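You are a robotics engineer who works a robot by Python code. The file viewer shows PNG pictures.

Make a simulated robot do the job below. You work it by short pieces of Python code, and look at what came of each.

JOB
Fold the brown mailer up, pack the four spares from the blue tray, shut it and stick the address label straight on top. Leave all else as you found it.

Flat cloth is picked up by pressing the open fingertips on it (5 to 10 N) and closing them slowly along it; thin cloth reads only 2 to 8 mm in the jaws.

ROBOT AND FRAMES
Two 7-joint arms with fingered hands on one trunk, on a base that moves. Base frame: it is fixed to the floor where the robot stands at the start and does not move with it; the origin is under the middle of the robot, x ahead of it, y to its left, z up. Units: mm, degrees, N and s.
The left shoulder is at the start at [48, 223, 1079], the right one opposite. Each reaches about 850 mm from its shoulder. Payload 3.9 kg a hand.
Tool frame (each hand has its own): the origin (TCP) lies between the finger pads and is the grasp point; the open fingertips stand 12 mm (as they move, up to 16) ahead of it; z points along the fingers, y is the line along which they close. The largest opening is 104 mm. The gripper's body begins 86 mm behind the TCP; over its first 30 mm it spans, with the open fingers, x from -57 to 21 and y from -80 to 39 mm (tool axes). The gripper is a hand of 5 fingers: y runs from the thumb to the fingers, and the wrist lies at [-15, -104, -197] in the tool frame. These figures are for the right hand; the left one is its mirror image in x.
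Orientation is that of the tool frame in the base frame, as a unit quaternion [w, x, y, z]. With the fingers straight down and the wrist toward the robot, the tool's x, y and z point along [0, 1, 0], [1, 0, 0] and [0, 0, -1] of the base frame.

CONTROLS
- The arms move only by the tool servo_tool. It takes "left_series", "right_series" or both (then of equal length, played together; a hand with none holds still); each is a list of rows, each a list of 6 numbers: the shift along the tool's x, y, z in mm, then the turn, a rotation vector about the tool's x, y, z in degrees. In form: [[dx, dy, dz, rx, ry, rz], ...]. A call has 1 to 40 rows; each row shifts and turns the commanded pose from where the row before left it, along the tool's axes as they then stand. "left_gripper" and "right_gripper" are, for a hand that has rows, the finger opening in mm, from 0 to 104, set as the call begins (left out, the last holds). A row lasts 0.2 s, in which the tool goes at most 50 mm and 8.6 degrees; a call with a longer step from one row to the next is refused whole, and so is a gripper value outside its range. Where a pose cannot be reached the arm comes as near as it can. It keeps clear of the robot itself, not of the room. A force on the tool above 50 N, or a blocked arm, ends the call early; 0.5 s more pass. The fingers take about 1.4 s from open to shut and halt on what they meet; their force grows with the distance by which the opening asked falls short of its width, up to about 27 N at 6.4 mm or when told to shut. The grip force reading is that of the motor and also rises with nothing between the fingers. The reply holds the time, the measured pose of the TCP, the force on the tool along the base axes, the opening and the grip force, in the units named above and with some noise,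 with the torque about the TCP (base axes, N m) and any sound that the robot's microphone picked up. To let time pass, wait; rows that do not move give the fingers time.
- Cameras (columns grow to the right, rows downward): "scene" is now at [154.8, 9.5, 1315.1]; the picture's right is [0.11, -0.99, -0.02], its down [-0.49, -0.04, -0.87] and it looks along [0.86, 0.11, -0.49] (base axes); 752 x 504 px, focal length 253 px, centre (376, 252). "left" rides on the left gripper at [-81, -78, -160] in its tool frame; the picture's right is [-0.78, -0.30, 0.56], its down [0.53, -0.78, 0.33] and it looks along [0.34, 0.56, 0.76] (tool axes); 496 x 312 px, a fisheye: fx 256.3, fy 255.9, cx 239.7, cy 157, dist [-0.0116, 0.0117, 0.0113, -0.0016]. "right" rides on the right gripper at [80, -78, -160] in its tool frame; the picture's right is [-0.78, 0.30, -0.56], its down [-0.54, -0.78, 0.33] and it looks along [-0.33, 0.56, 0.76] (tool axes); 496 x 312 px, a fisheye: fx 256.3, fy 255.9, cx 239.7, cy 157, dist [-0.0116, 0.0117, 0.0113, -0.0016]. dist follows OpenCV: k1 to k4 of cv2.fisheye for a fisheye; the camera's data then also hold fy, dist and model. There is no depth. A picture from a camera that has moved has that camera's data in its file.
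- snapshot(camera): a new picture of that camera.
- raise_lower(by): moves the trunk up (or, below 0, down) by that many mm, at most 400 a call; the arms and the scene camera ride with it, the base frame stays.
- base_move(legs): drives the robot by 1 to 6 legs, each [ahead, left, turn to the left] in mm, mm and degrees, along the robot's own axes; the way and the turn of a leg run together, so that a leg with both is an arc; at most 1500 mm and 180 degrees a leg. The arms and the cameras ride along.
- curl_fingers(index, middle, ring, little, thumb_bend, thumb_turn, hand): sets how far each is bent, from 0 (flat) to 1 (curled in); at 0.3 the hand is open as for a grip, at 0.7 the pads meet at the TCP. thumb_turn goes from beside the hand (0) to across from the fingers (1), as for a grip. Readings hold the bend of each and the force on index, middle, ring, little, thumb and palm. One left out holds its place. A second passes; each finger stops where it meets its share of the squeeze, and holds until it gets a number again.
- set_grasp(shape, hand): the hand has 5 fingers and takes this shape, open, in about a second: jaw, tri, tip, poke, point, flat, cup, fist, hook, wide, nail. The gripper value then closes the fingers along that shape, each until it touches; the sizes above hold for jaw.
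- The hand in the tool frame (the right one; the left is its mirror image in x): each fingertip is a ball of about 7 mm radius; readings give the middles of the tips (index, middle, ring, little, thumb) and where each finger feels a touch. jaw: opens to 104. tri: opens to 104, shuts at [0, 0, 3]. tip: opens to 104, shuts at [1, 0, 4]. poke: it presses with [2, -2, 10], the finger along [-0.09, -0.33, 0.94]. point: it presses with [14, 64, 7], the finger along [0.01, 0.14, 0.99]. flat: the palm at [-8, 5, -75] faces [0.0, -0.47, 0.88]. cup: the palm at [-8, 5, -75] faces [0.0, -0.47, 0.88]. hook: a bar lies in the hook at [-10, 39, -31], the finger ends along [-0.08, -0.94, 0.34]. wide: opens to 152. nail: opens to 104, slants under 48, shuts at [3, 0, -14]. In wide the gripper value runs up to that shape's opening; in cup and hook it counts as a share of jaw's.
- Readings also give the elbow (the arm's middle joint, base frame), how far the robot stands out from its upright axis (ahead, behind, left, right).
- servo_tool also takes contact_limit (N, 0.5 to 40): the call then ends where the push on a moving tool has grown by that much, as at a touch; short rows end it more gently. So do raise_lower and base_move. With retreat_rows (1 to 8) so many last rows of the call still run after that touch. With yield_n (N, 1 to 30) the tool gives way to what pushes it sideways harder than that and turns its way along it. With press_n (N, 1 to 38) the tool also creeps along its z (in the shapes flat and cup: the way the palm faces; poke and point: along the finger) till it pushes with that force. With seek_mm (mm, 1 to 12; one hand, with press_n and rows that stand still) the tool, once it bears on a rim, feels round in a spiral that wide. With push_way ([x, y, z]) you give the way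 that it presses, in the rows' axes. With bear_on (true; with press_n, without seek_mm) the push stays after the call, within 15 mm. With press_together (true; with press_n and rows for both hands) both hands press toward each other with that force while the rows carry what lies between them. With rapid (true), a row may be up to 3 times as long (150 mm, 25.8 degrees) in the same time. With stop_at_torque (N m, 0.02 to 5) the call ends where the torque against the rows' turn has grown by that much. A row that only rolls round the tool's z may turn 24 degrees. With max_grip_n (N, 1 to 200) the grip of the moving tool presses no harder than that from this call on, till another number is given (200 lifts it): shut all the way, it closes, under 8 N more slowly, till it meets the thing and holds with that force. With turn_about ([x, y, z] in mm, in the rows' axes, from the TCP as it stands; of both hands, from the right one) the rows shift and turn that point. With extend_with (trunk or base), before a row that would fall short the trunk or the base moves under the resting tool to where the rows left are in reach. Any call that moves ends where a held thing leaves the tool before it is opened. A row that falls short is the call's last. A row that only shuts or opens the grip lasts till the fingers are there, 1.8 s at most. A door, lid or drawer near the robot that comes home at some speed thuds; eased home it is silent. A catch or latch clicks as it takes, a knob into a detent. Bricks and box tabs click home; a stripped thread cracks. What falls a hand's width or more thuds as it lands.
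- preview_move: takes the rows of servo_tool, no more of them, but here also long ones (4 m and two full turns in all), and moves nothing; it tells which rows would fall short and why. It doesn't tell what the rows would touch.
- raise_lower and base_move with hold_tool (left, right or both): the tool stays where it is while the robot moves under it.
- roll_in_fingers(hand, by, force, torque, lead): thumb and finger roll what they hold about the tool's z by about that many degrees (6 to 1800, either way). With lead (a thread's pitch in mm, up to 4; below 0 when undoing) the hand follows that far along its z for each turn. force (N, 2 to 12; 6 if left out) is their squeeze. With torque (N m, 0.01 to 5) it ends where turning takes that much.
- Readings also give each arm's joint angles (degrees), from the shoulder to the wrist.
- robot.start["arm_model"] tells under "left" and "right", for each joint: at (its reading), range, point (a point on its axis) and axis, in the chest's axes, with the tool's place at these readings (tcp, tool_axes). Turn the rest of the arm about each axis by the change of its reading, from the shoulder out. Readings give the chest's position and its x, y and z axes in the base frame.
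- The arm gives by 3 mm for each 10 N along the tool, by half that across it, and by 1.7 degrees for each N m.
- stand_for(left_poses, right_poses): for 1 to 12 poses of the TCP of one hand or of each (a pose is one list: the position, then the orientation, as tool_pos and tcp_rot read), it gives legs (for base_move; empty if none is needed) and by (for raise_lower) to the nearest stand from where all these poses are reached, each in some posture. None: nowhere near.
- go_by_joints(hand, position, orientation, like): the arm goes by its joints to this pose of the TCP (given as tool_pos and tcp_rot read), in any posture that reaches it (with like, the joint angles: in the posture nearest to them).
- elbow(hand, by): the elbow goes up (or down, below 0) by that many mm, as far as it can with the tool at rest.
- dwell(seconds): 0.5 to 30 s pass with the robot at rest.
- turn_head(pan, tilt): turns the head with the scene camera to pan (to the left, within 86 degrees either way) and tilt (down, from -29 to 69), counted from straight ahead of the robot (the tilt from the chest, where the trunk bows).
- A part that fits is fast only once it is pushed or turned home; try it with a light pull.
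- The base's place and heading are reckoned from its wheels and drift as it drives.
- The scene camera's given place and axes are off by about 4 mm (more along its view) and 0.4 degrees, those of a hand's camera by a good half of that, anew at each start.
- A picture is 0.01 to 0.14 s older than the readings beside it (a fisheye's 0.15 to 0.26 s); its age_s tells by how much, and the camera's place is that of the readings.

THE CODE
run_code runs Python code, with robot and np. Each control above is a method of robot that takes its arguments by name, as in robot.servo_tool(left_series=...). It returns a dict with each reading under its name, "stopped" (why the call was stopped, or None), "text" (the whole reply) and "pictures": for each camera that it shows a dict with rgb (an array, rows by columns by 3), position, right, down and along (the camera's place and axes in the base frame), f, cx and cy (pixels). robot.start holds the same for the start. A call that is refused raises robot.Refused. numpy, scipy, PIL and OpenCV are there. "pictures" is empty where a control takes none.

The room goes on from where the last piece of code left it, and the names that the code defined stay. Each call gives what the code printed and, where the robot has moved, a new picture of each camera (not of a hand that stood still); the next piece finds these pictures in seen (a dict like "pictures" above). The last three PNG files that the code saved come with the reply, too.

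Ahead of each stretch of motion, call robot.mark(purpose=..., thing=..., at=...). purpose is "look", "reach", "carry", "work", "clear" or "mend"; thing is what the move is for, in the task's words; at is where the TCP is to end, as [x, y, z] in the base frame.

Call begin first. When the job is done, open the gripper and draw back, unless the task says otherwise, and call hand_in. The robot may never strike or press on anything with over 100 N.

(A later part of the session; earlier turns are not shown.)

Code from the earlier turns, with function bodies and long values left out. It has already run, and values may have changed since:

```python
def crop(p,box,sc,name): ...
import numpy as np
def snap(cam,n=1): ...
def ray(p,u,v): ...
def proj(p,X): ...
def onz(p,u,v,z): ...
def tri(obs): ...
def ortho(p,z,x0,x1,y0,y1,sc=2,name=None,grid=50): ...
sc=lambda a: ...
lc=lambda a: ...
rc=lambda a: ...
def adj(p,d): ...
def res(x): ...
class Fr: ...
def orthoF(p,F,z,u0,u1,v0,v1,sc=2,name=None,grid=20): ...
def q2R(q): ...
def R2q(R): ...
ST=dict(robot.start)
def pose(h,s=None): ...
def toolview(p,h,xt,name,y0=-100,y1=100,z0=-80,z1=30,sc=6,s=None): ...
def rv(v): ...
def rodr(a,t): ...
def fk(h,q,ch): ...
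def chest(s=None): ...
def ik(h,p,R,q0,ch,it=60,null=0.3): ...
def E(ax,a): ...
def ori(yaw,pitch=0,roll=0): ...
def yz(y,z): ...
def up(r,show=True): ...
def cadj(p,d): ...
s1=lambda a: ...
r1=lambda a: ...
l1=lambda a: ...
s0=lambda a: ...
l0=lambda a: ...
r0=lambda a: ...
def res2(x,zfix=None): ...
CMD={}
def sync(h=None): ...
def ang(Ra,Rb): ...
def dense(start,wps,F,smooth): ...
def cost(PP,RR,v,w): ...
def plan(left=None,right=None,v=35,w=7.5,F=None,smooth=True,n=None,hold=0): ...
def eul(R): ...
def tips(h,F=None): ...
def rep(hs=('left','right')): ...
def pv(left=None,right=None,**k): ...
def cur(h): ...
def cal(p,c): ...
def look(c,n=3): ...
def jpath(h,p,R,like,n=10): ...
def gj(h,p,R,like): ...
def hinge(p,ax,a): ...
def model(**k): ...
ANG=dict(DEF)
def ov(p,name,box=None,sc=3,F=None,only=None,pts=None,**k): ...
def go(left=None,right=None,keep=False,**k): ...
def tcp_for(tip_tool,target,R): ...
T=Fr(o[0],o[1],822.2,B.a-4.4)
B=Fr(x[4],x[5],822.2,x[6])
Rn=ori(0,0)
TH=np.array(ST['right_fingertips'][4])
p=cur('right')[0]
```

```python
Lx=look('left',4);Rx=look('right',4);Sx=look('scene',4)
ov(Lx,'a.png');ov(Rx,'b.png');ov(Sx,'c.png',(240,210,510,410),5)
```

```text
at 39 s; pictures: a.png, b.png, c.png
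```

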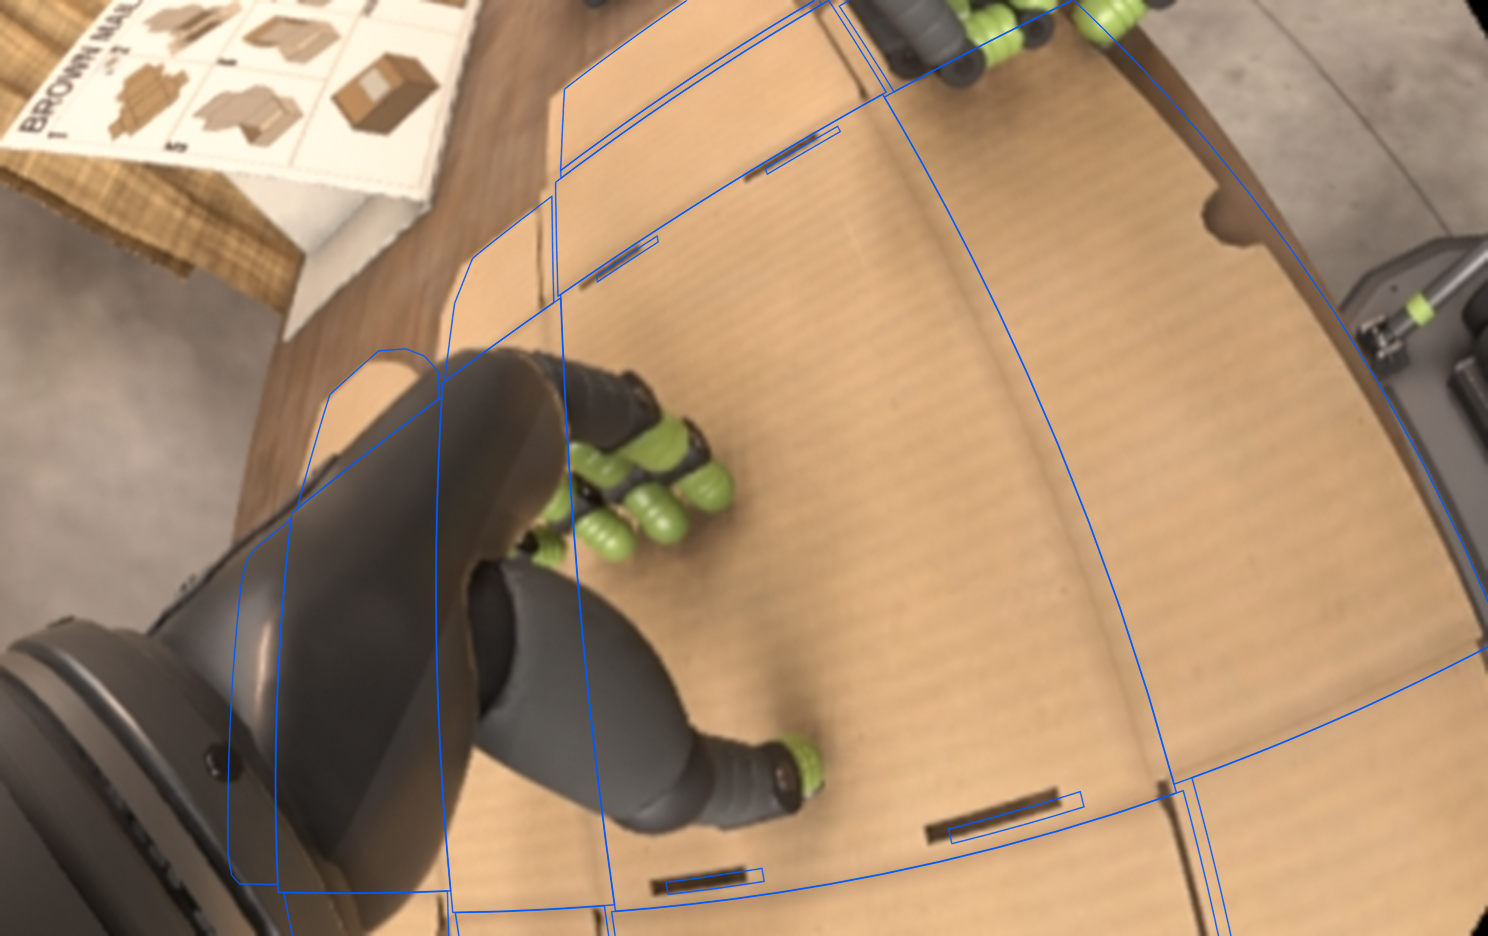

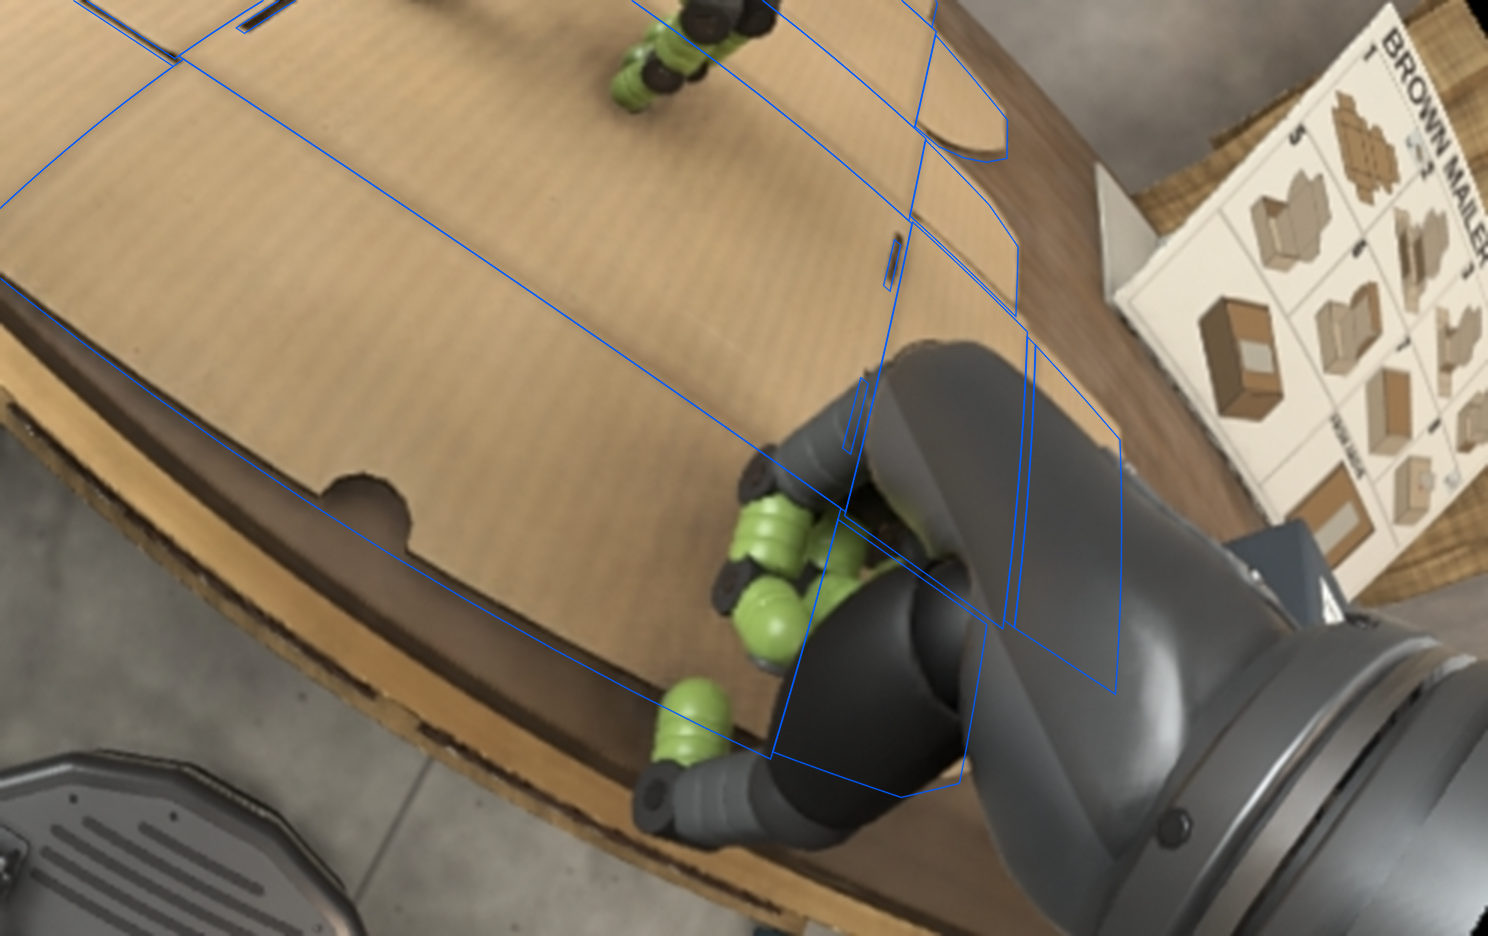

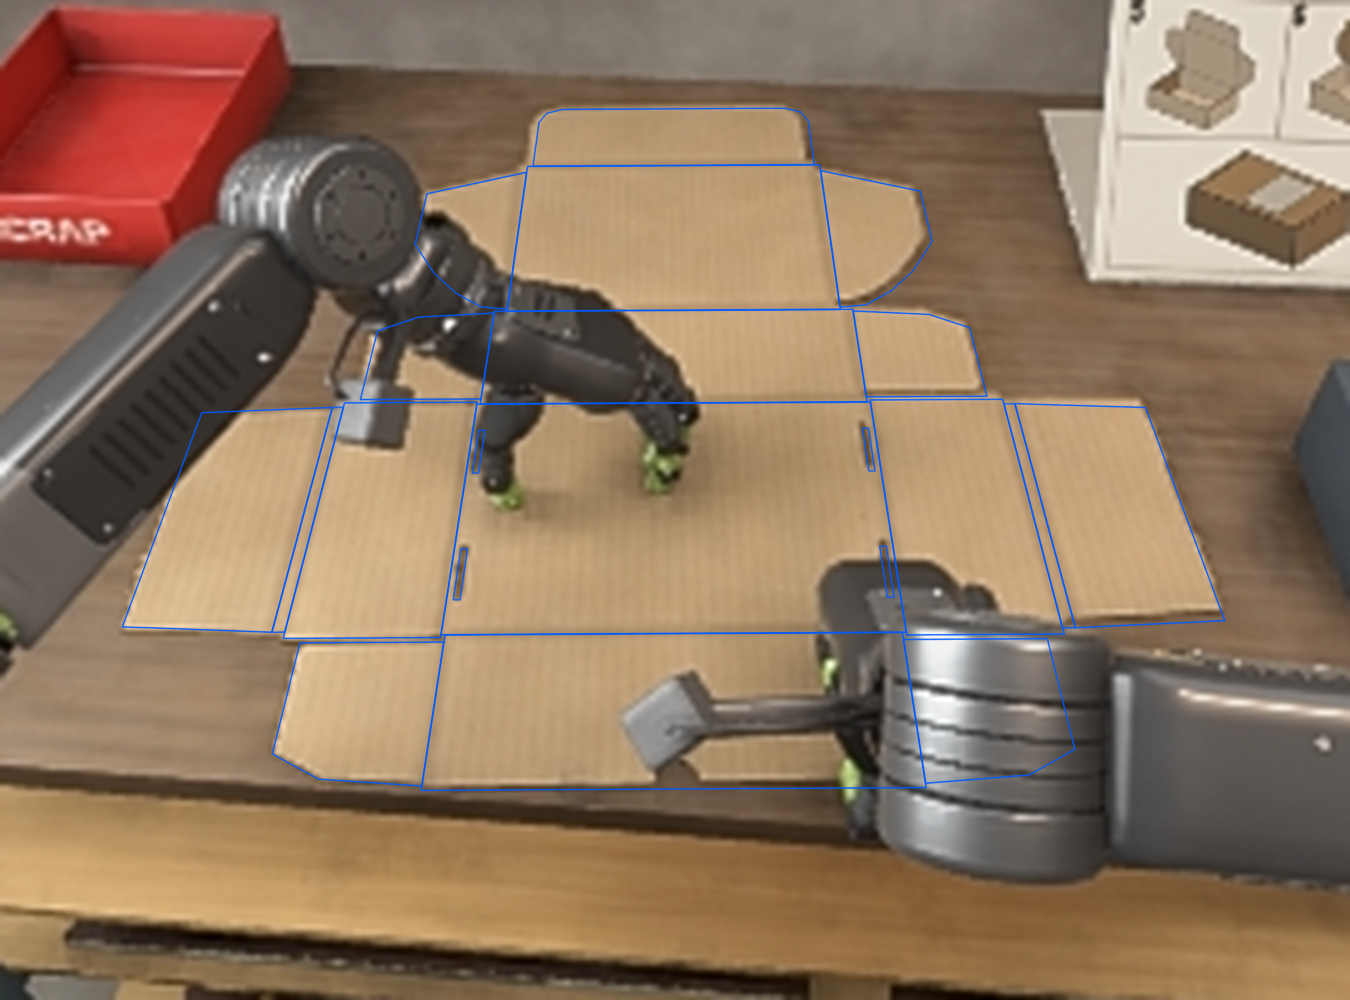

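```python
Rx_=Rx
print('index DIP cap',[ (lambda o,R:(lambda d,c:c+d*(12-c[0])/d[0])(R.T@ray(Rx_,a/3,b/3),R.T@(Rx_['position']-o)))(*pose('right')) for a,b in((735,590),(757,475))])
robot.mark(purpose='mend',thing='brown mailer, hold the floor with the pads',at=[float(a) for a in B.w([15,115,0])])
TH=np.array(ST['right_fingertips'][4]);Rn=ori(0,22);p=tcp_for(TH,[-14,-80,-9],Rn)
sync();c=T.l(CMD['right'][0]);pl=T.l(CMD['left'][0])
go(left=[(pl+[0,3,10],None),(T.l(B.w([10,112,26])),ori(-85))],right=[(c+[-30,0,5],ori(2,12)),(p+[0,0,8],Rn),(p,Rn)],F=T,v=18)
up(robot.set_grasp(shape='flat',hand='left'),False);print(ST['left_fingertips']);print(tips('left'))
```

```text
index DIP cap [array([ 12. ,  -8.1, -29.9]), array([ 12. ,  26.8, -21.8])]
t 40.3 stopped: stopped in row 3 (left hand): the held thing left the tool; the commanded pose is now the measured one
left tcp [11.1 56.6 15.8] ypr [-82.1   0.   -0.6] err [  1.1 -55.4 -10.2] 7.3 F [ 0.9  0.7 -0.1] w 71.1 ff [0.0, 0.1, 0.1, 0.0, 0.0, 0.0]
   idx [10.9 13.8 11.5] mid [28.4 16.3 11. ] thumb [ 5.9 98.8 13. ] q [ 52  19 -43  74  71 -78 -48]
right tcp [-139.9  -86.1   -0.9] ypr [-1.   4.3 -0.1] err [12.8 -3.  11.9] 18.0 F [ 0.2 -1.3  0.3] w 15.8 ff [0.0, 0.0, 0.0, 0.1, 0.0, 0.0]
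   idx [-158.   -80.9   40.6] mid [-147.5  -95.6   45.5] thumb [-168.9  -83.6   12.4] q [ 54  36 -86 128  12 -93  88]
[[-11.1, 94.4, -22.0], [11.0, 100.6, -14.5], [32.4, 95.2, -20.4], [54.3, 74.6, -34.1], [-46.2, 53.5, -47.2]]
[[ 13.2 -37.9  37.5]
 [ 35.9 -41.   29.8]
 [ 56.4 -32.7  35.5]
 [ 75.4  -9.3  49.1]
 [-26.9  -2.2  63. ]]
at 41 s; pictures: scene, right, left
```

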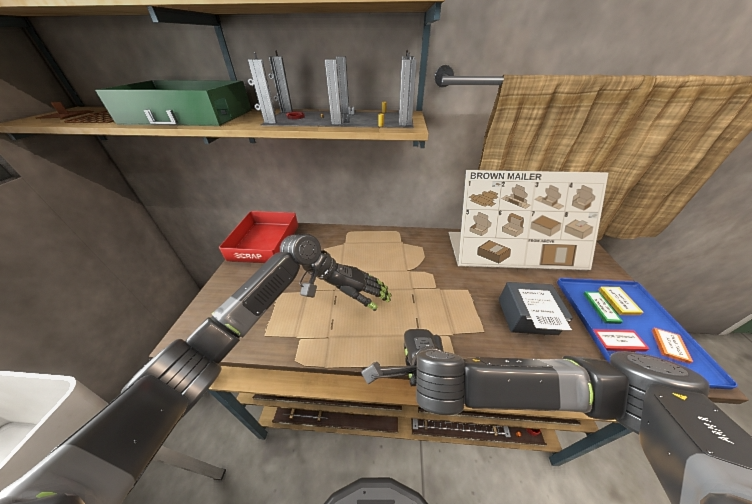

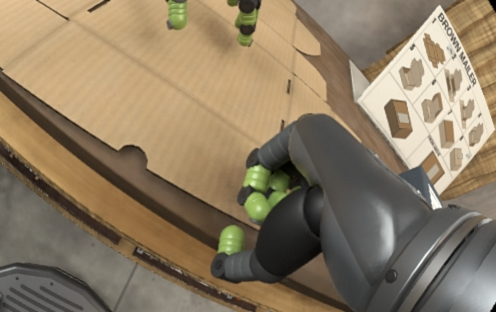

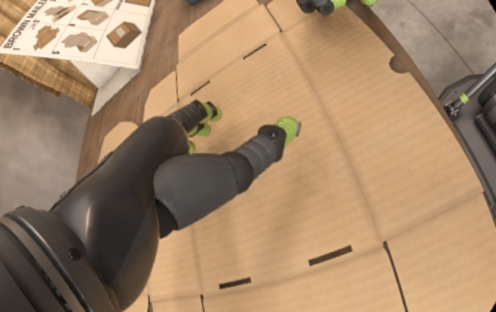

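```python
print(ST['left_bend'])
b=ST['left_bend']
up(robot.curl_fingers(index=b[0]+0.07,ring=b[2]+0.055,hand='left'),False);print(ST['left_fingertips'],ST['left_bend'])
FT=np.array(ST['left_fingertips']);Rl=ori(-85);pl=tcp_for(FT[1],T.l(B.w([18,15,15])),Rl);print(pl,[pl+Rl@f for f in FT])
sync();c=T.l(CMD['right'][0])
go(left=[(pl,Rl)],right=[(c+[-15,0,2],ori(2,12)),(p+[0,0,8],Rn),(p,Rn)],F=T,v=18)
print(T.l(B.w(tips('right')[4])))
r=go(left=[(pl,Rl)],F=T,hold=4,press_n=8,push_way=[0,0,1],bear_on=True)
```

```text
[0.03, 0.04, 0.02, 0.02, 0.32, 0.04]
[[-8.6, 84.1, -11.5], [10.7, 106.4, -18.7], [32.0, 91.0, -17.5], [55.9, 73.5, -34.0], [-41.1, 56.5, -47.7]] [0.1, 0.0, 0.06, 0.01, 0.32, 0.01]
[160.4 134.   -3.7] [array([159.1,  49.5,   7.8]), array([180.3,  28.9,  15. ]), array([200.2,  46.1,  13.8]), array([222.5,  65.6,  30.3]), array([124.4,  74.1,  44. ])]
t 44.1 stopped: None
left tcp [  3.6 120.2  -2.4] ypr [-89.3  -0.   -0.1] err [-2.5 -1.1  1.3] 0.1 F [ 0.9  0.5 -0.5] w 40.2 ff [0.1, 0.0, 0.1, 0.0, 0.0, 0.1]
   idx [-4.8 36.3  9.8] mid [15.7 13.9 16.3] thumb [-36.7  63.2  45.4] q [ 50  24 -41  71  78 -82 -63]
right tcp [-152.6  -84.1  -12.5] ypr [-4.2 21.6 -0.2] err [ 0.1 -0.9  0.3] 0.5 F [-0.3 -0.3 -0.1] w 15.8 ff [0.0, 0.0, 0.0, 0.0, 0.1, 0.1]
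   idx [-181.8  -77.    21.7] mid [-174.1  -92.    29.6] thumb [-183.9  -79.7   -8.5] q [  47   33  -98  128  -17 -100   97]
[-13.8 -81.   -8.5]
t 45.7 stopped: None
  ! left_mean force: [-0.18, 0.78, 2.78]
  ! left_touch: [[-10.5, 90.2, -11.2], -, [30.3, 90.5, -11.4], -, -]
  ! right_mean force: [0.07, -0.01, 0.28]
left tcp [  6.9 120.3 -11.6] ypr [-89.4   0.6   0.2] err [ 0.7 -1.  -7.9] 0.6 F [ 0.3 -1.2  5.6] w 39.5 ff [2.3, 0.0, 3.0, 0.0, 0.0, 0.0]
   idx [-1.9 30.1  5.9] mid [18.6 14.2  8.2] thumb [-33.7  63.9  36.6] q [ 50  24 -41  69  78 -81 -65]
at 46 s; pictures: scene, right, left
```

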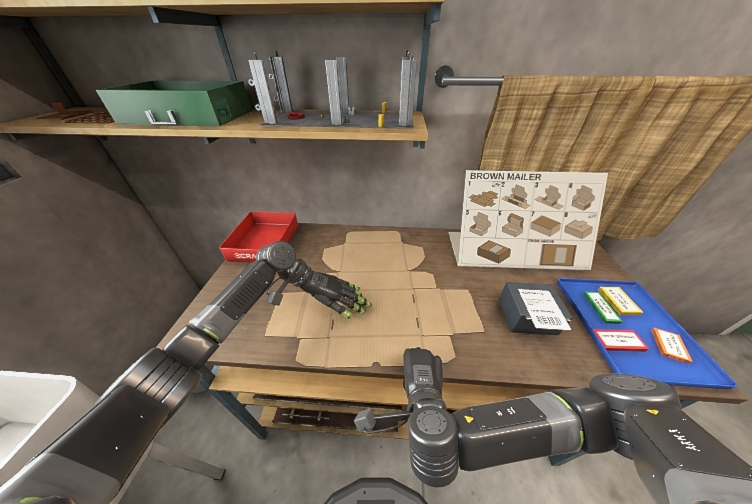

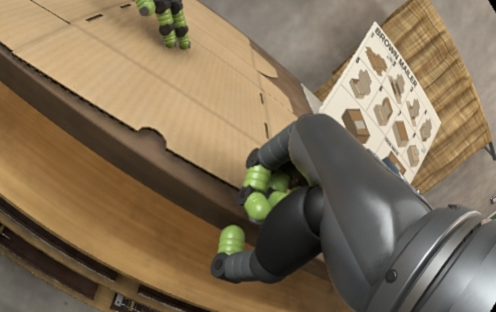

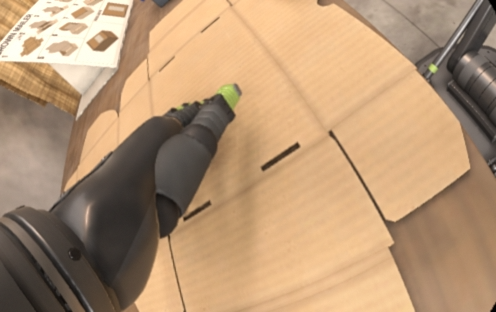

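```python
from scipy.optimize import minimize
from scipy.ndimage import map_coordinates, gaussian_filter
def fit(pics,names=None,angs=(),posefree=True,F=None,sig=(2.0,1.0,0.6),verbose=True):
    F=F or B
    a0=dict(ANG);x=np.r_[0,0,0,[a0[k[0] if isinstance(k,tuple) else k] for k in angs]].astype(float)
    def build(x):
        a=dict(a0)
        for k,v in zip(angs,x[3:]):
            for kk in(k if isinstance(k,tuple) else(k,)): a[kk]=v
        o=F.w([x[0],x[1],0]) if posefree else F.o
        return Fr(o[0],o[1],F.o[2],F.a+(x[2]/3 if posefree else 0)),a
    M0=model(**a0);idx=[(n,i,max(1,int(np.linalg.norm(P[i]-P[(i+1)%len(P)])/6))) for n,P in M0.items() if(names is None or n in names or any(n.startswith(m) and m=='slot' for m in names)) for i in range(len(P))]
    for s in sig:
        G=[]
        for p in pics:
            g=np.log(p['rgb'].astype(float)[...,:2].sum(2)+30);G.append((gaussian_filter(g,s,order=(0,1))*s,gaussian_filter(g,s,order=(1,0))*s))
        def f(x):
            Fx,a=build(x);M=model(**a);Q=[];Dq=[]
            for n,i,k in idx:
                P=M[n];A_,B_=P[i],P[(i+1)%len(P)];t=((np.arange(k)+.5)/k)[:,None];Q.append(A_+t*(B_-A_));Dq.append(np.repeat([(B_-A_)/np.linalg.norm(B_-A_)],k,0))
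            Q=np.vstack(Q);Dq=np.vstack(Dq);sc_=0
            for p,(gx,gy) in zip(pics,G):
                uv=proj(p,Fx.w(Q));d=proj(p,Fx.w(Q+Dq))-uv;d/=np.linalg.norm(d,axis=1)[:,None]+1e-9
                c=[uv[:,1]-.5,uv[:,0]-.5];a_=map_coordinates(gx,c,order=1);b_=map_coordinates(gy,c,order=1)
                sc_+=np.tanh(np.maximum(np.abs(-a_*d[:,1]+b_*d[:,0])-np.abs(a_*d[:,0]+b_*d[:,1]),0)/0.15).sum()
            return -sc_
        sim=np.vstack([x]+[x+np.eye(len(x))[i]*s*2 for i in range(len(x))])
        x=minimize(f,x,method='Nelder-Mead',options=dict(initial_simplex=sim,xatol=.1,fatol=.02)).x
    Fx,a=build(x)
    if verbose: print('fit: T',T.l(Fx.o),'angle %.2f'%(Fx.a-T.a),{k if not isinstance(k,tuple) else k[0]:round(v,1) for k,v in zip(angs,x[3:])})
    return Fx,a
B,_=fit([look('scene')])
Bn=Fr(*T.w([130,T.l(B.o)[1],0]),T.a)
sync('left');pl,Rl=cur('left')
robot.mark(purpose='work',thing='brown mailer, slide the front wall over the table edge',at=[float(a) for a in Bn.w(pl)])
go(left=[(pl,Rl)],F=Bn,v=6,press_n=8,push_way=[0,0,1],bear_on=True,hold=1)
Sx=look('scene');B,_=fit([Sx],F=Bn)
ov(look('right'),'a.png');ov(Sx,'c.png',(240,210,510,410),5)
```

```text
fit: T [168.1  11.3   0. ] angle 5.35 {}
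t 47.4 stopped: None
  ! left_touch: [[-4.7, 84.2, -8.5], -, -, -, -]
left tcp [-20.4 123.6  -9.1] ypr [-95.2   1.5   0.3] err [ 1.7 -0.9  2.5] 1.1 F [2.2 0.2 9.1] w 42.1 ff [8.6, 0.1, 0.0, 0.1, 0.0, 0.0]
   idx [-33.6  41.3   5.6] mid [-19.5  17.2  12.4] thumb [-66.6  72.4  39.9] q [ 47  26 -40  75  80 -83 -66]
fit: T [155.9  14.3   0. ] angle 5.60 {}
at 47 s; pictures: scene, left, a.png, c.png
```

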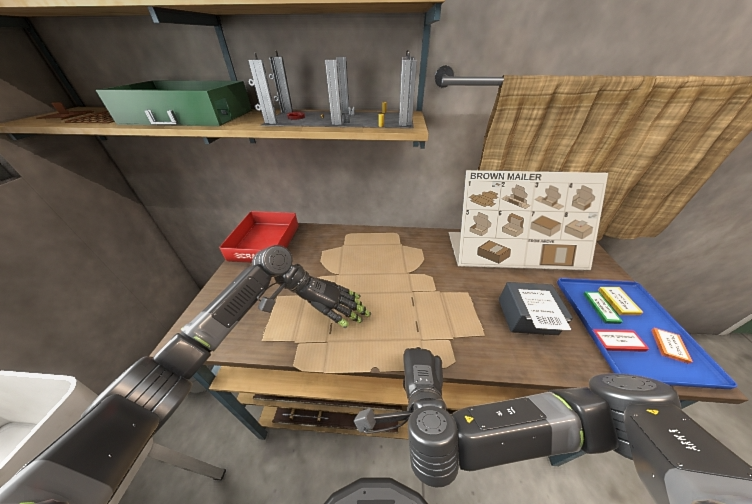

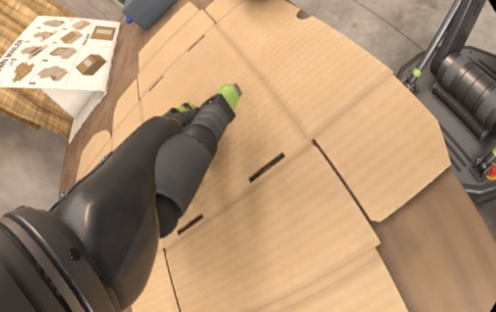

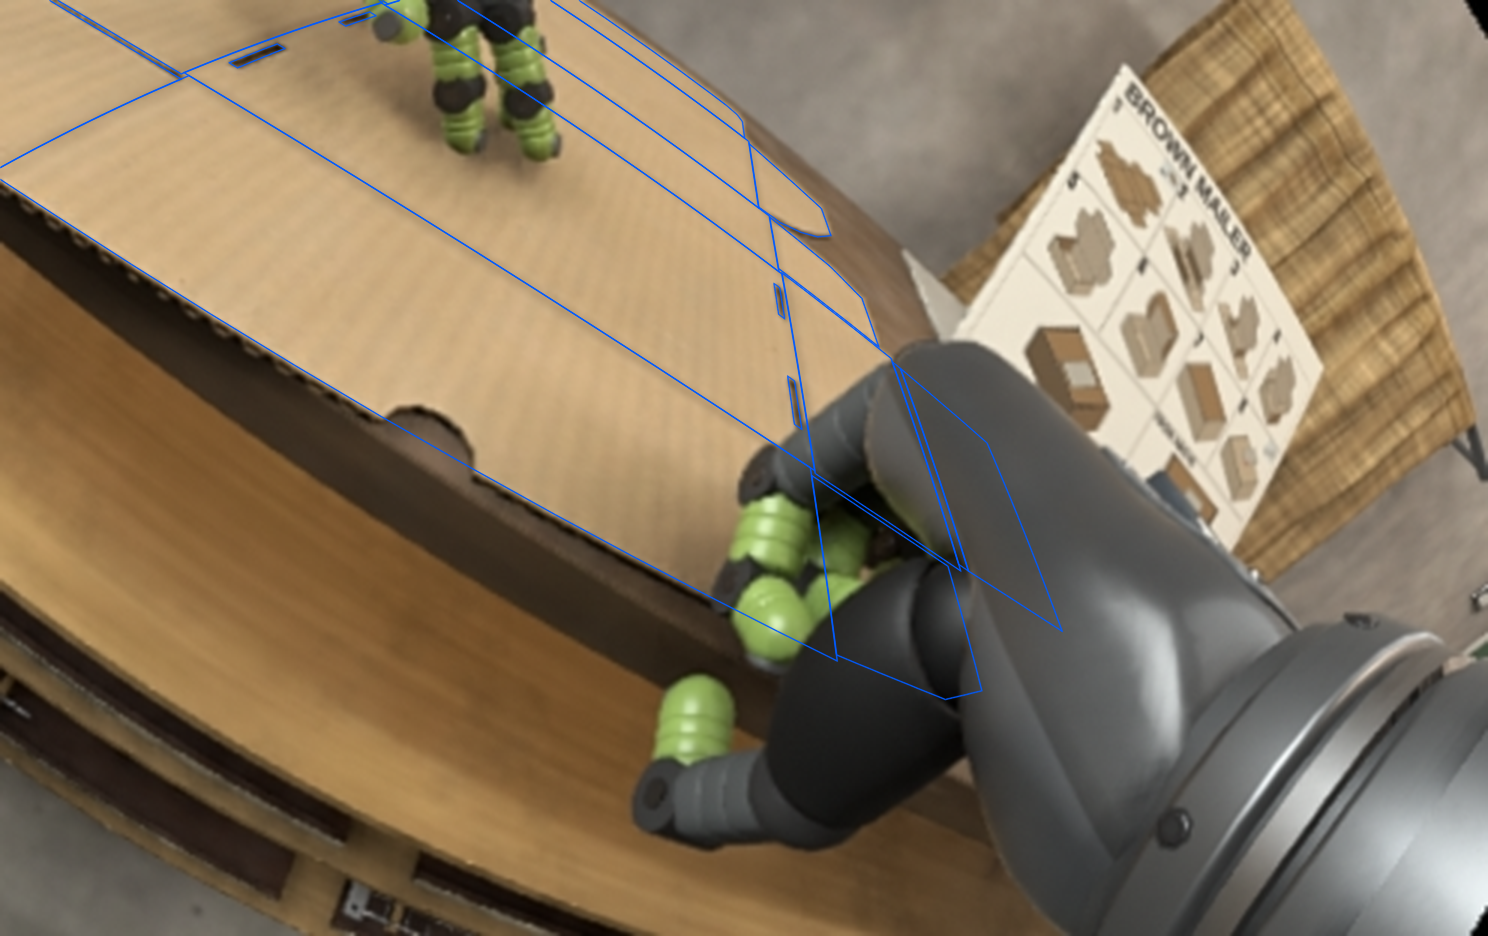

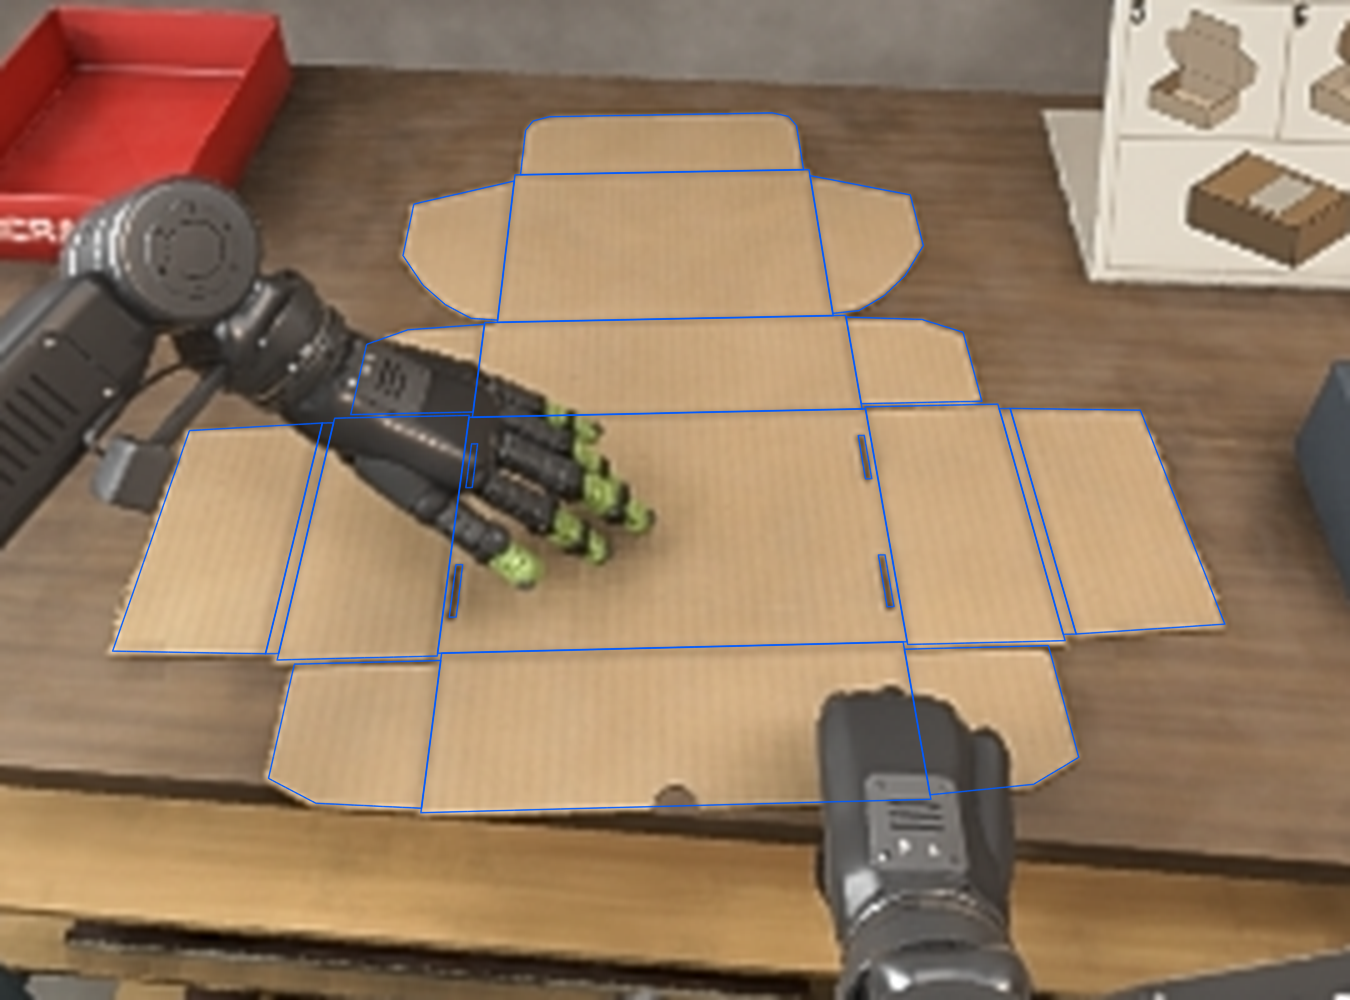

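```python
sync('left');pl,Rl=cur('left')
FT=np.array([-10.5,92,-19]);Rl2=ori(-92,22);p2=tcp_for(FT,[12,0,17],Rl2);print(p2)
robot.mark(purpose='mend',thing='brown mailer, hold the floor with the pads',at=[float(a) for a in B.w(p2-[0,0,10])])
r=go(left=[(pl+[0,0,9],None),(p2+[0,0,8],Rl2)],v=18)
up(robot.curl_fingers(index=0.035,ring=0.02,thumb_bend=0.7,hand='left'),False);print(ST['left_fingertips'],ST['left_bend']);print(tips('left'))
```

```text
[ 25.2  77.8 -35.1]
t 48.7 stopped: None
  ! left_touch: [[-9.9, 78.6, -3.9], -, -, -, -]
left tcp [ 24.2  79.  -30.2] ypr [-92.4  21.   -0.1] err [-1.1  1.2 -3.1] 1.1 F [-0.9  3.2  3.9] w 39.7 ff [4.6, 0.1, 0.1, 0.0, 0.0, 0.0]
   idx [10.9  8.3  7.1] mid [ 31.  -14.   25.4] thumb [-18.3  45.1  34.7] q [ 46  18 -32  54  92 -79 -84]
[[-10.4, 92.9, -21.1], [10.7, 106.4, -18.7], [31.9, 95.4, -22.9], [55.0, 74.9, -36.0], [-84.7, 23.2, -57.6]] [0.03, 0.0, 0.02, 0.0, 0.78, 0.15]
[[ 10.4  -1.1  17.9]
 [ 30.9 -15.5  20.3]
 [ 52.6  -4.6  20.4]
 [ 76.6  18.2  25.5]
 [-60.6  79.9  28.3]]
at 50 s; pictures: scene, left
```

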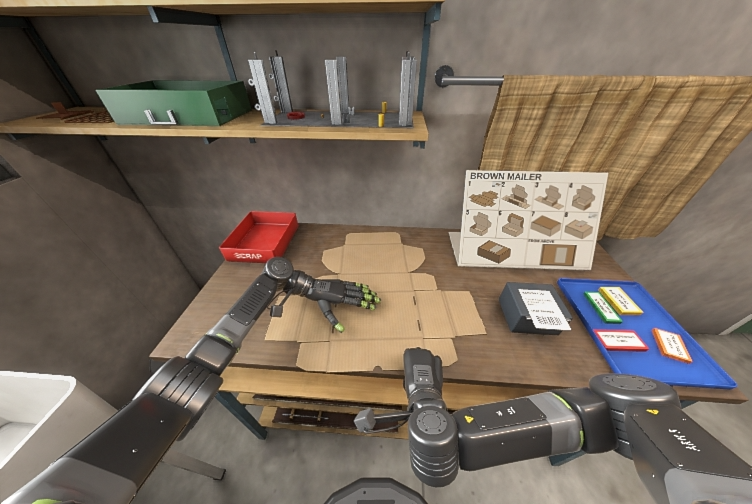

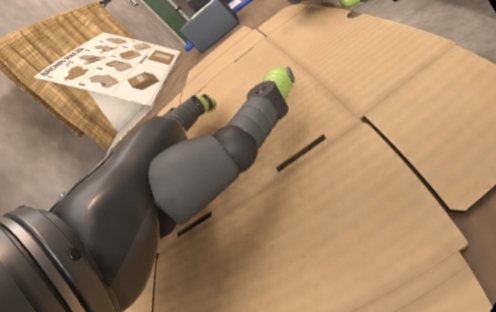

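```python
up(robot.curl_fingers(thumb_bend=0.2,thumb_turn=0,hand='left'),False);print(ST['left_fingertips'][4]);
B,_=fit([look('scene')]);print(tips('left'))
sync('left');pl,Rl=cur('left')
r=go(left=[(pl+[0,0,-7],None)],hold=5,press_n=7,push_way=[0,-0.36,0.93],bear_on=True)
```

```text
[-107.4, -34.1, -82.4]
fit: T [159.2   8.8   0. ] angle 5.96 {}
[[  7.7   4.8  17.9]
 [ 28.1  -9.7  20.3]
 [ 49.9   1.   20.4]
 [ 74.1  23.7  25.5]
 [-82.6 149.5  31.8]]
t 52.9 stopped: None
  ! left_mean force: [-0.2, 0.72, 2.41]
  ! left_touch: [[-12.6, 94.0, -20.2], [10.9, 105.2, -15.0], -, -, -]
  ! right_mean force: [0.04, 0.27, 0.07]
left tcp [ 21.4  84.8 -51.1] ypr [-92.5  21.    0. ] err [ -0.4   0.7 -10.1] 0.8 F [1.2 0.3 3.4] w 158.8 ff [2.2, 1.3, 0.0, 0.1, 0.0, 0.1]
   idx [5.6 4.7 6.4] mid [28.  -7.7  7.7] thumb [-84.2 153.1  14.4] q [ 46  16 -32  50  91 -78 -88]
at 53 s; pictures: scene, left
```

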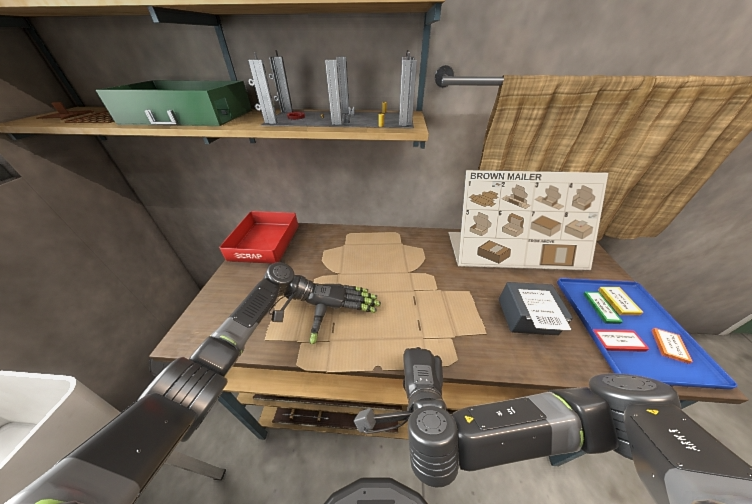

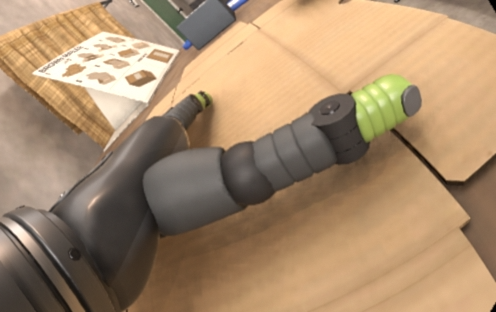

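```python
up(robot.set_grasp(shape='flat',hand='left'),False);print(ST['left_fingertips'],ST['left_wrist_force'],ST['left_finger forces']);print(tips('left'))
B,_=fit([look('scene')])
Bn=Fr(*T.w([128,T.l(B.o)[1],0]),T.a)
sync('left');pl,Rl=cur('left')
robot.mark(purpose='work',thing='brown mailer, slide the front wall over the table edge',at=[float(a) for a in Bn.w(pl)])
go(left=[(pl,Rl)],F=Bn,v=5,press_n=7,push_way=[0,-0.36,0.93],bear_on=True,hold=1)
Sx=look('scene');B,_=fit([Sx],F=Bn)
ov(look('right'),'a.png');ov(Sx,'c.png',(240,210,510,410),5)
```

```text
[[-12.2, 96.0, -24.7], [10.5, 105.5, -20.4], [33.1, 97.4, -23.2], [54.5, 72.8, -33.0], [-42.5, 56.0, -46.7]] [0.4, 0.0, 3.3] [0.0, 1.3, 2.1, 0.1, 0.0, 0.0]
[[  5.9   3.9   7.3]
 [ 28.1  -7.6   6.8]
 [ 51.   -0.    6.5]
 [ 73.6  25.4   6.9]
 [-22.3  50.5  13.4]]
fit: T [159.4   8.7   0. ] angle 5.94 {}
t 55.5 stopped: None
  ! left_touch: [[-10.9, 95.6, -19.5], [11.1, 105.2, -16.6], [33.7, 96.1, -20.6], [55.1, 72.1, -28.7], -]
left tcp [  1.1  83.4 -52.3] ypr [-98.2  21.3   0. ] err [ 2.1 -1.2 -2.1] 0.4 F [2.9 0.1 6.5] w 96.1 ff [1.9, 2.8, 1.4, 0.5, 0.0, 0.0]
   idx [-21.1   4.2   5.6] mid [-1.5 -9.2  5.3] thumb [-44.9  54.4  11.9] q [ 45  17 -33  52  92 -82 -90]
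fit: T [143.4   7.    0. ] angle 5.25 {}
at 56 s; pictures: scene, left, a.png, c.png
```

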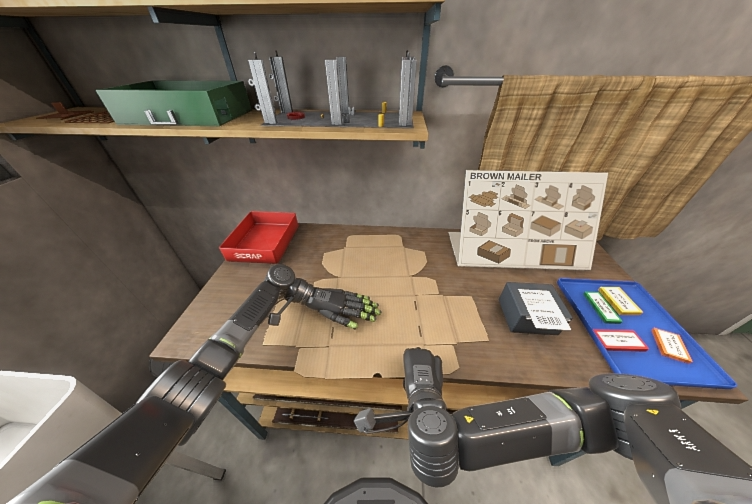

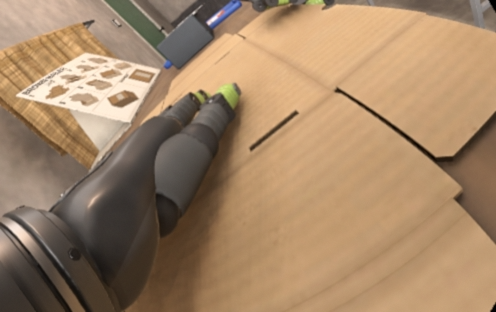

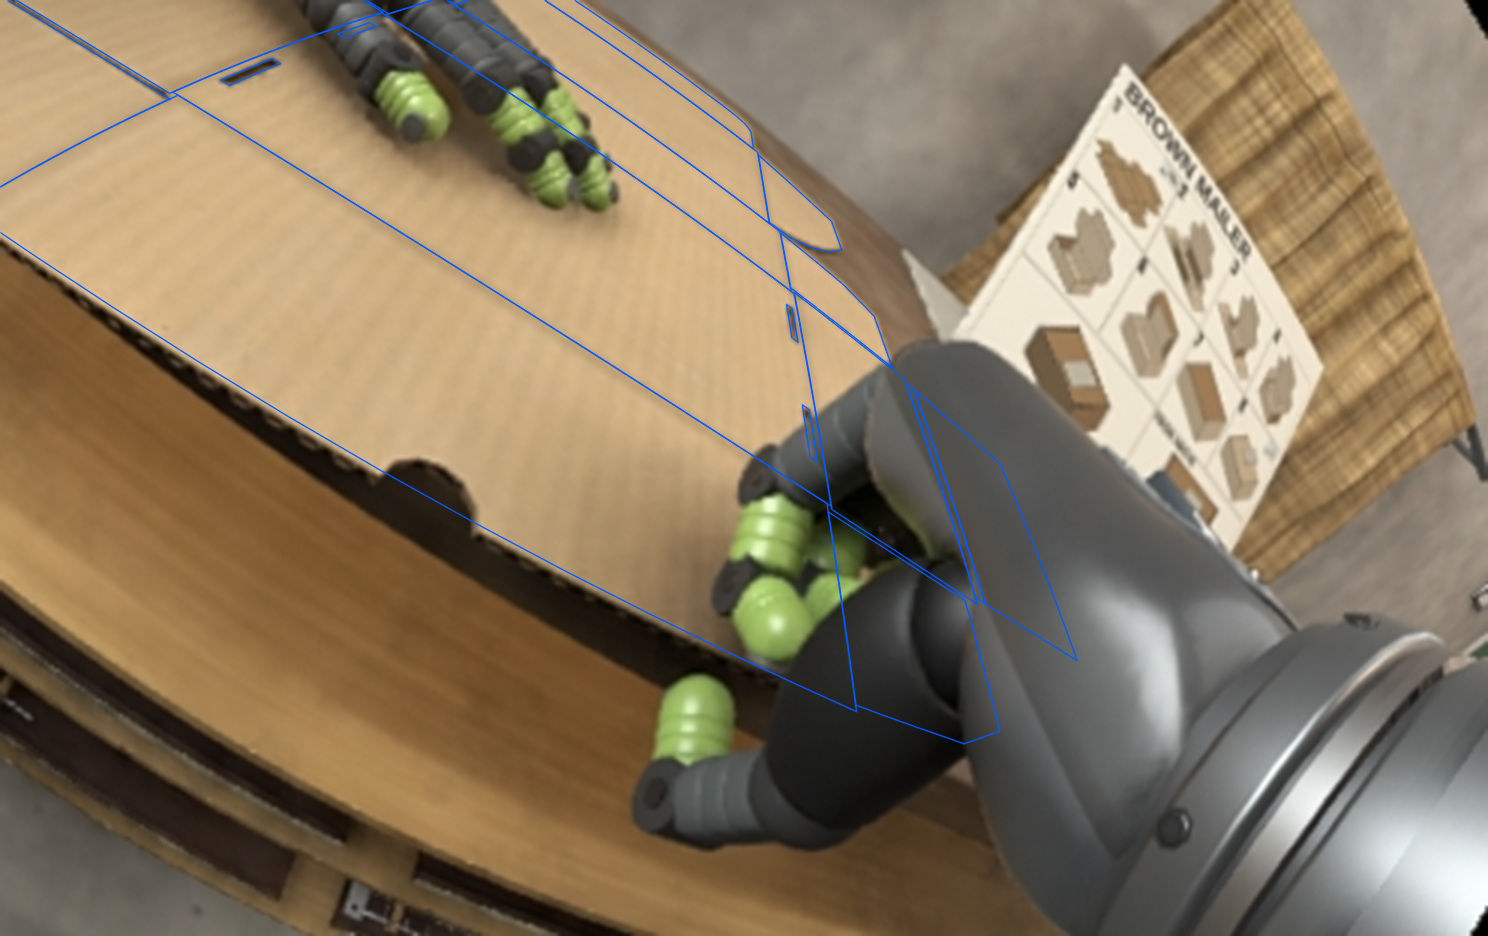

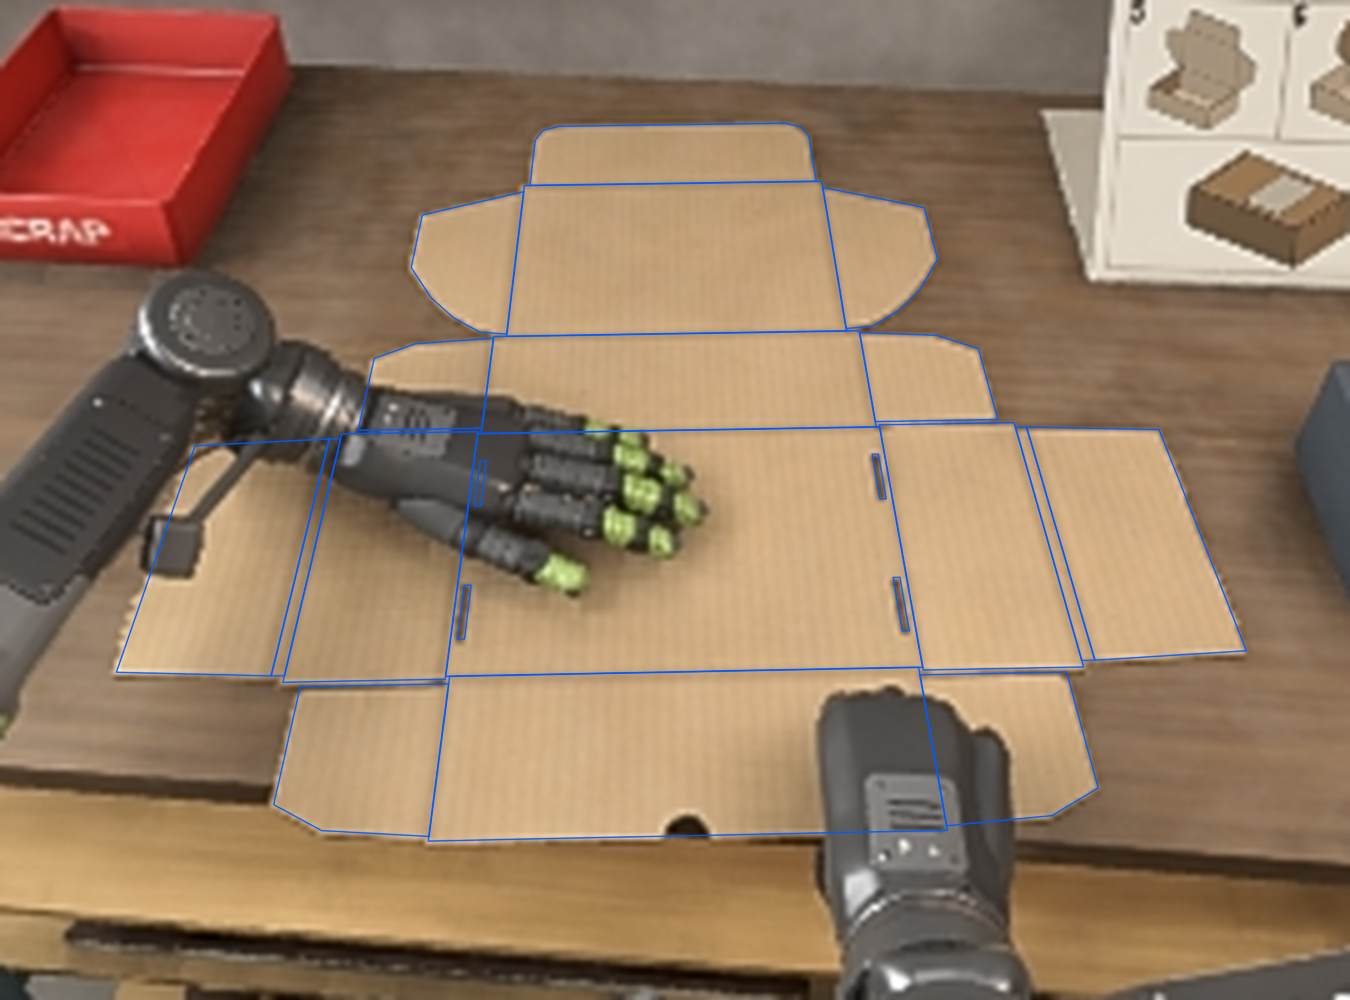

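```python
TH=np.array(ST['right_fingertips'][4])
def fw(th,rho,v,off=8.7):
    t=np.radians(th);return np.array([-76-rho*np.cos(t)-off*np.sin(t),v,-1+rho*np.sin(t)-off*np.cos(t)])
sync('right')
Rn=ori(15,22);t0=np.array([-153,24,-11.]);print('T of thumb',T.l(B.w(t0)))
t0b=np.array([-160,-30,-12.])
w1=[(tcp_for(TH,t0b,ori(5,22)),ori(5,22)),(tcp_for(TH,t0,Rn),Rn)]
w2=[(tcp_for(TH,fw(th,rho,24),Rn),Rn) for th,rho in((6,77.5),(13,76),(22,72),(33,69),(45,68))]
r=pv(right=w1+w2,v=12)
```

```text
T of thumb [-11.1  16.9 -11. ]
[14] every row is in reach
right fingertips at the last pose, as now bent (base frame): [[533.0, 72.0, 894.0], [547.0, 63.0, 901.0], [549.0, 46.0, 908.0], [551.0, 35.0, 914.0], [533.0, 68.0, 863.0]]
at 56 s; pictures: scene
```

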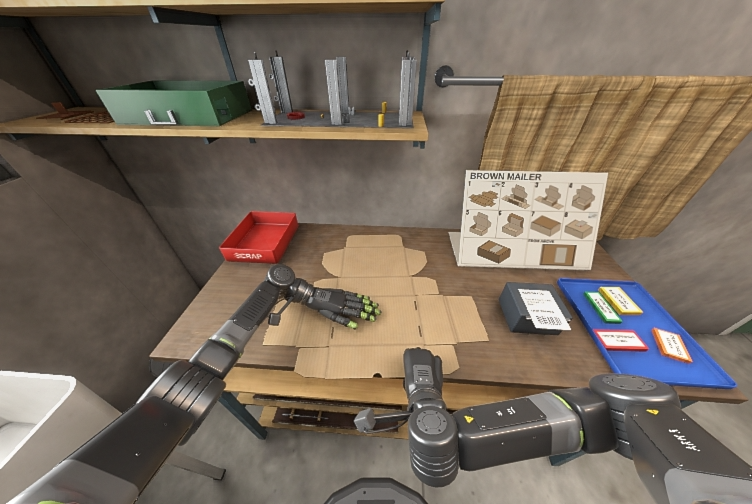

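```python
robot.mark(purpose='reach',thing='brown mailer, under the front wall',at=[float(a) for a in B.w(w1[-1][0])])
go(right=w1,v=22)
robot.mark(purpose='work',thing='brown mailer, fold the front wall up',at=[float(a) for a in B.w(w2[-1][0])])
go(right=w2,v=9,hold=2)
ov(look('right'),'a.png',f=45);ov(look('left'),'b.png',f=45)
```

```text
t 57.1 stopped: None
  ! left_touch: [[-11.7, 93.8, -18.9], [10.5, 104.6, -14.8], [31.8, 95.2, -18.9], -, -]
right tcp [-122.1   30.6  -15.2] ypr [15.  22.2  0.1] err [-0.2  0.3 -0.4] 0.3 F [ 0.5 -0.2  0.4] w 15.8 ff [0.0, 0.0, 0.0, 0.0, 0.0, 0.1]
   idx [-152.4   27.3   18.7] mid [-140.2   15.6   26.6] thumb [-153.2   24.3  -11.5] q [  52   23 -100  120  -14  -85   89]
t 59.4 stopped: None
  ! left_mean force: [3.03, 1.12, 9.48]
  ! left_touch: [[-12.1, 95.2, -20.5], [10.3, 103.2, -14.8], -, -, -]
  ! right_mean force: [-5.38, -0.8, -2.99]
  ! right_touch: [-, -, -, -, [2.6, -24.3, -17.0]]
right tcp [-101.1   30.5   36.9] ypr [14.9 22.1 -0.2] err [-1.9  0.3 -0.2] 0.3 F [-5.2  0.8 -3.5] w 17.9 ff [0.1, 0.0, 0.1, 0.1, 5.3, 0.0]
   idx [-131.3   27.6   70.9] mid [-119.1   15.9   78.8] thumb [-134.3   23.7   38.4] q [ 57  23 -94 124  -5 -87  84]
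at 59 s; pictures: scene, right, left, a.png, b.png
```

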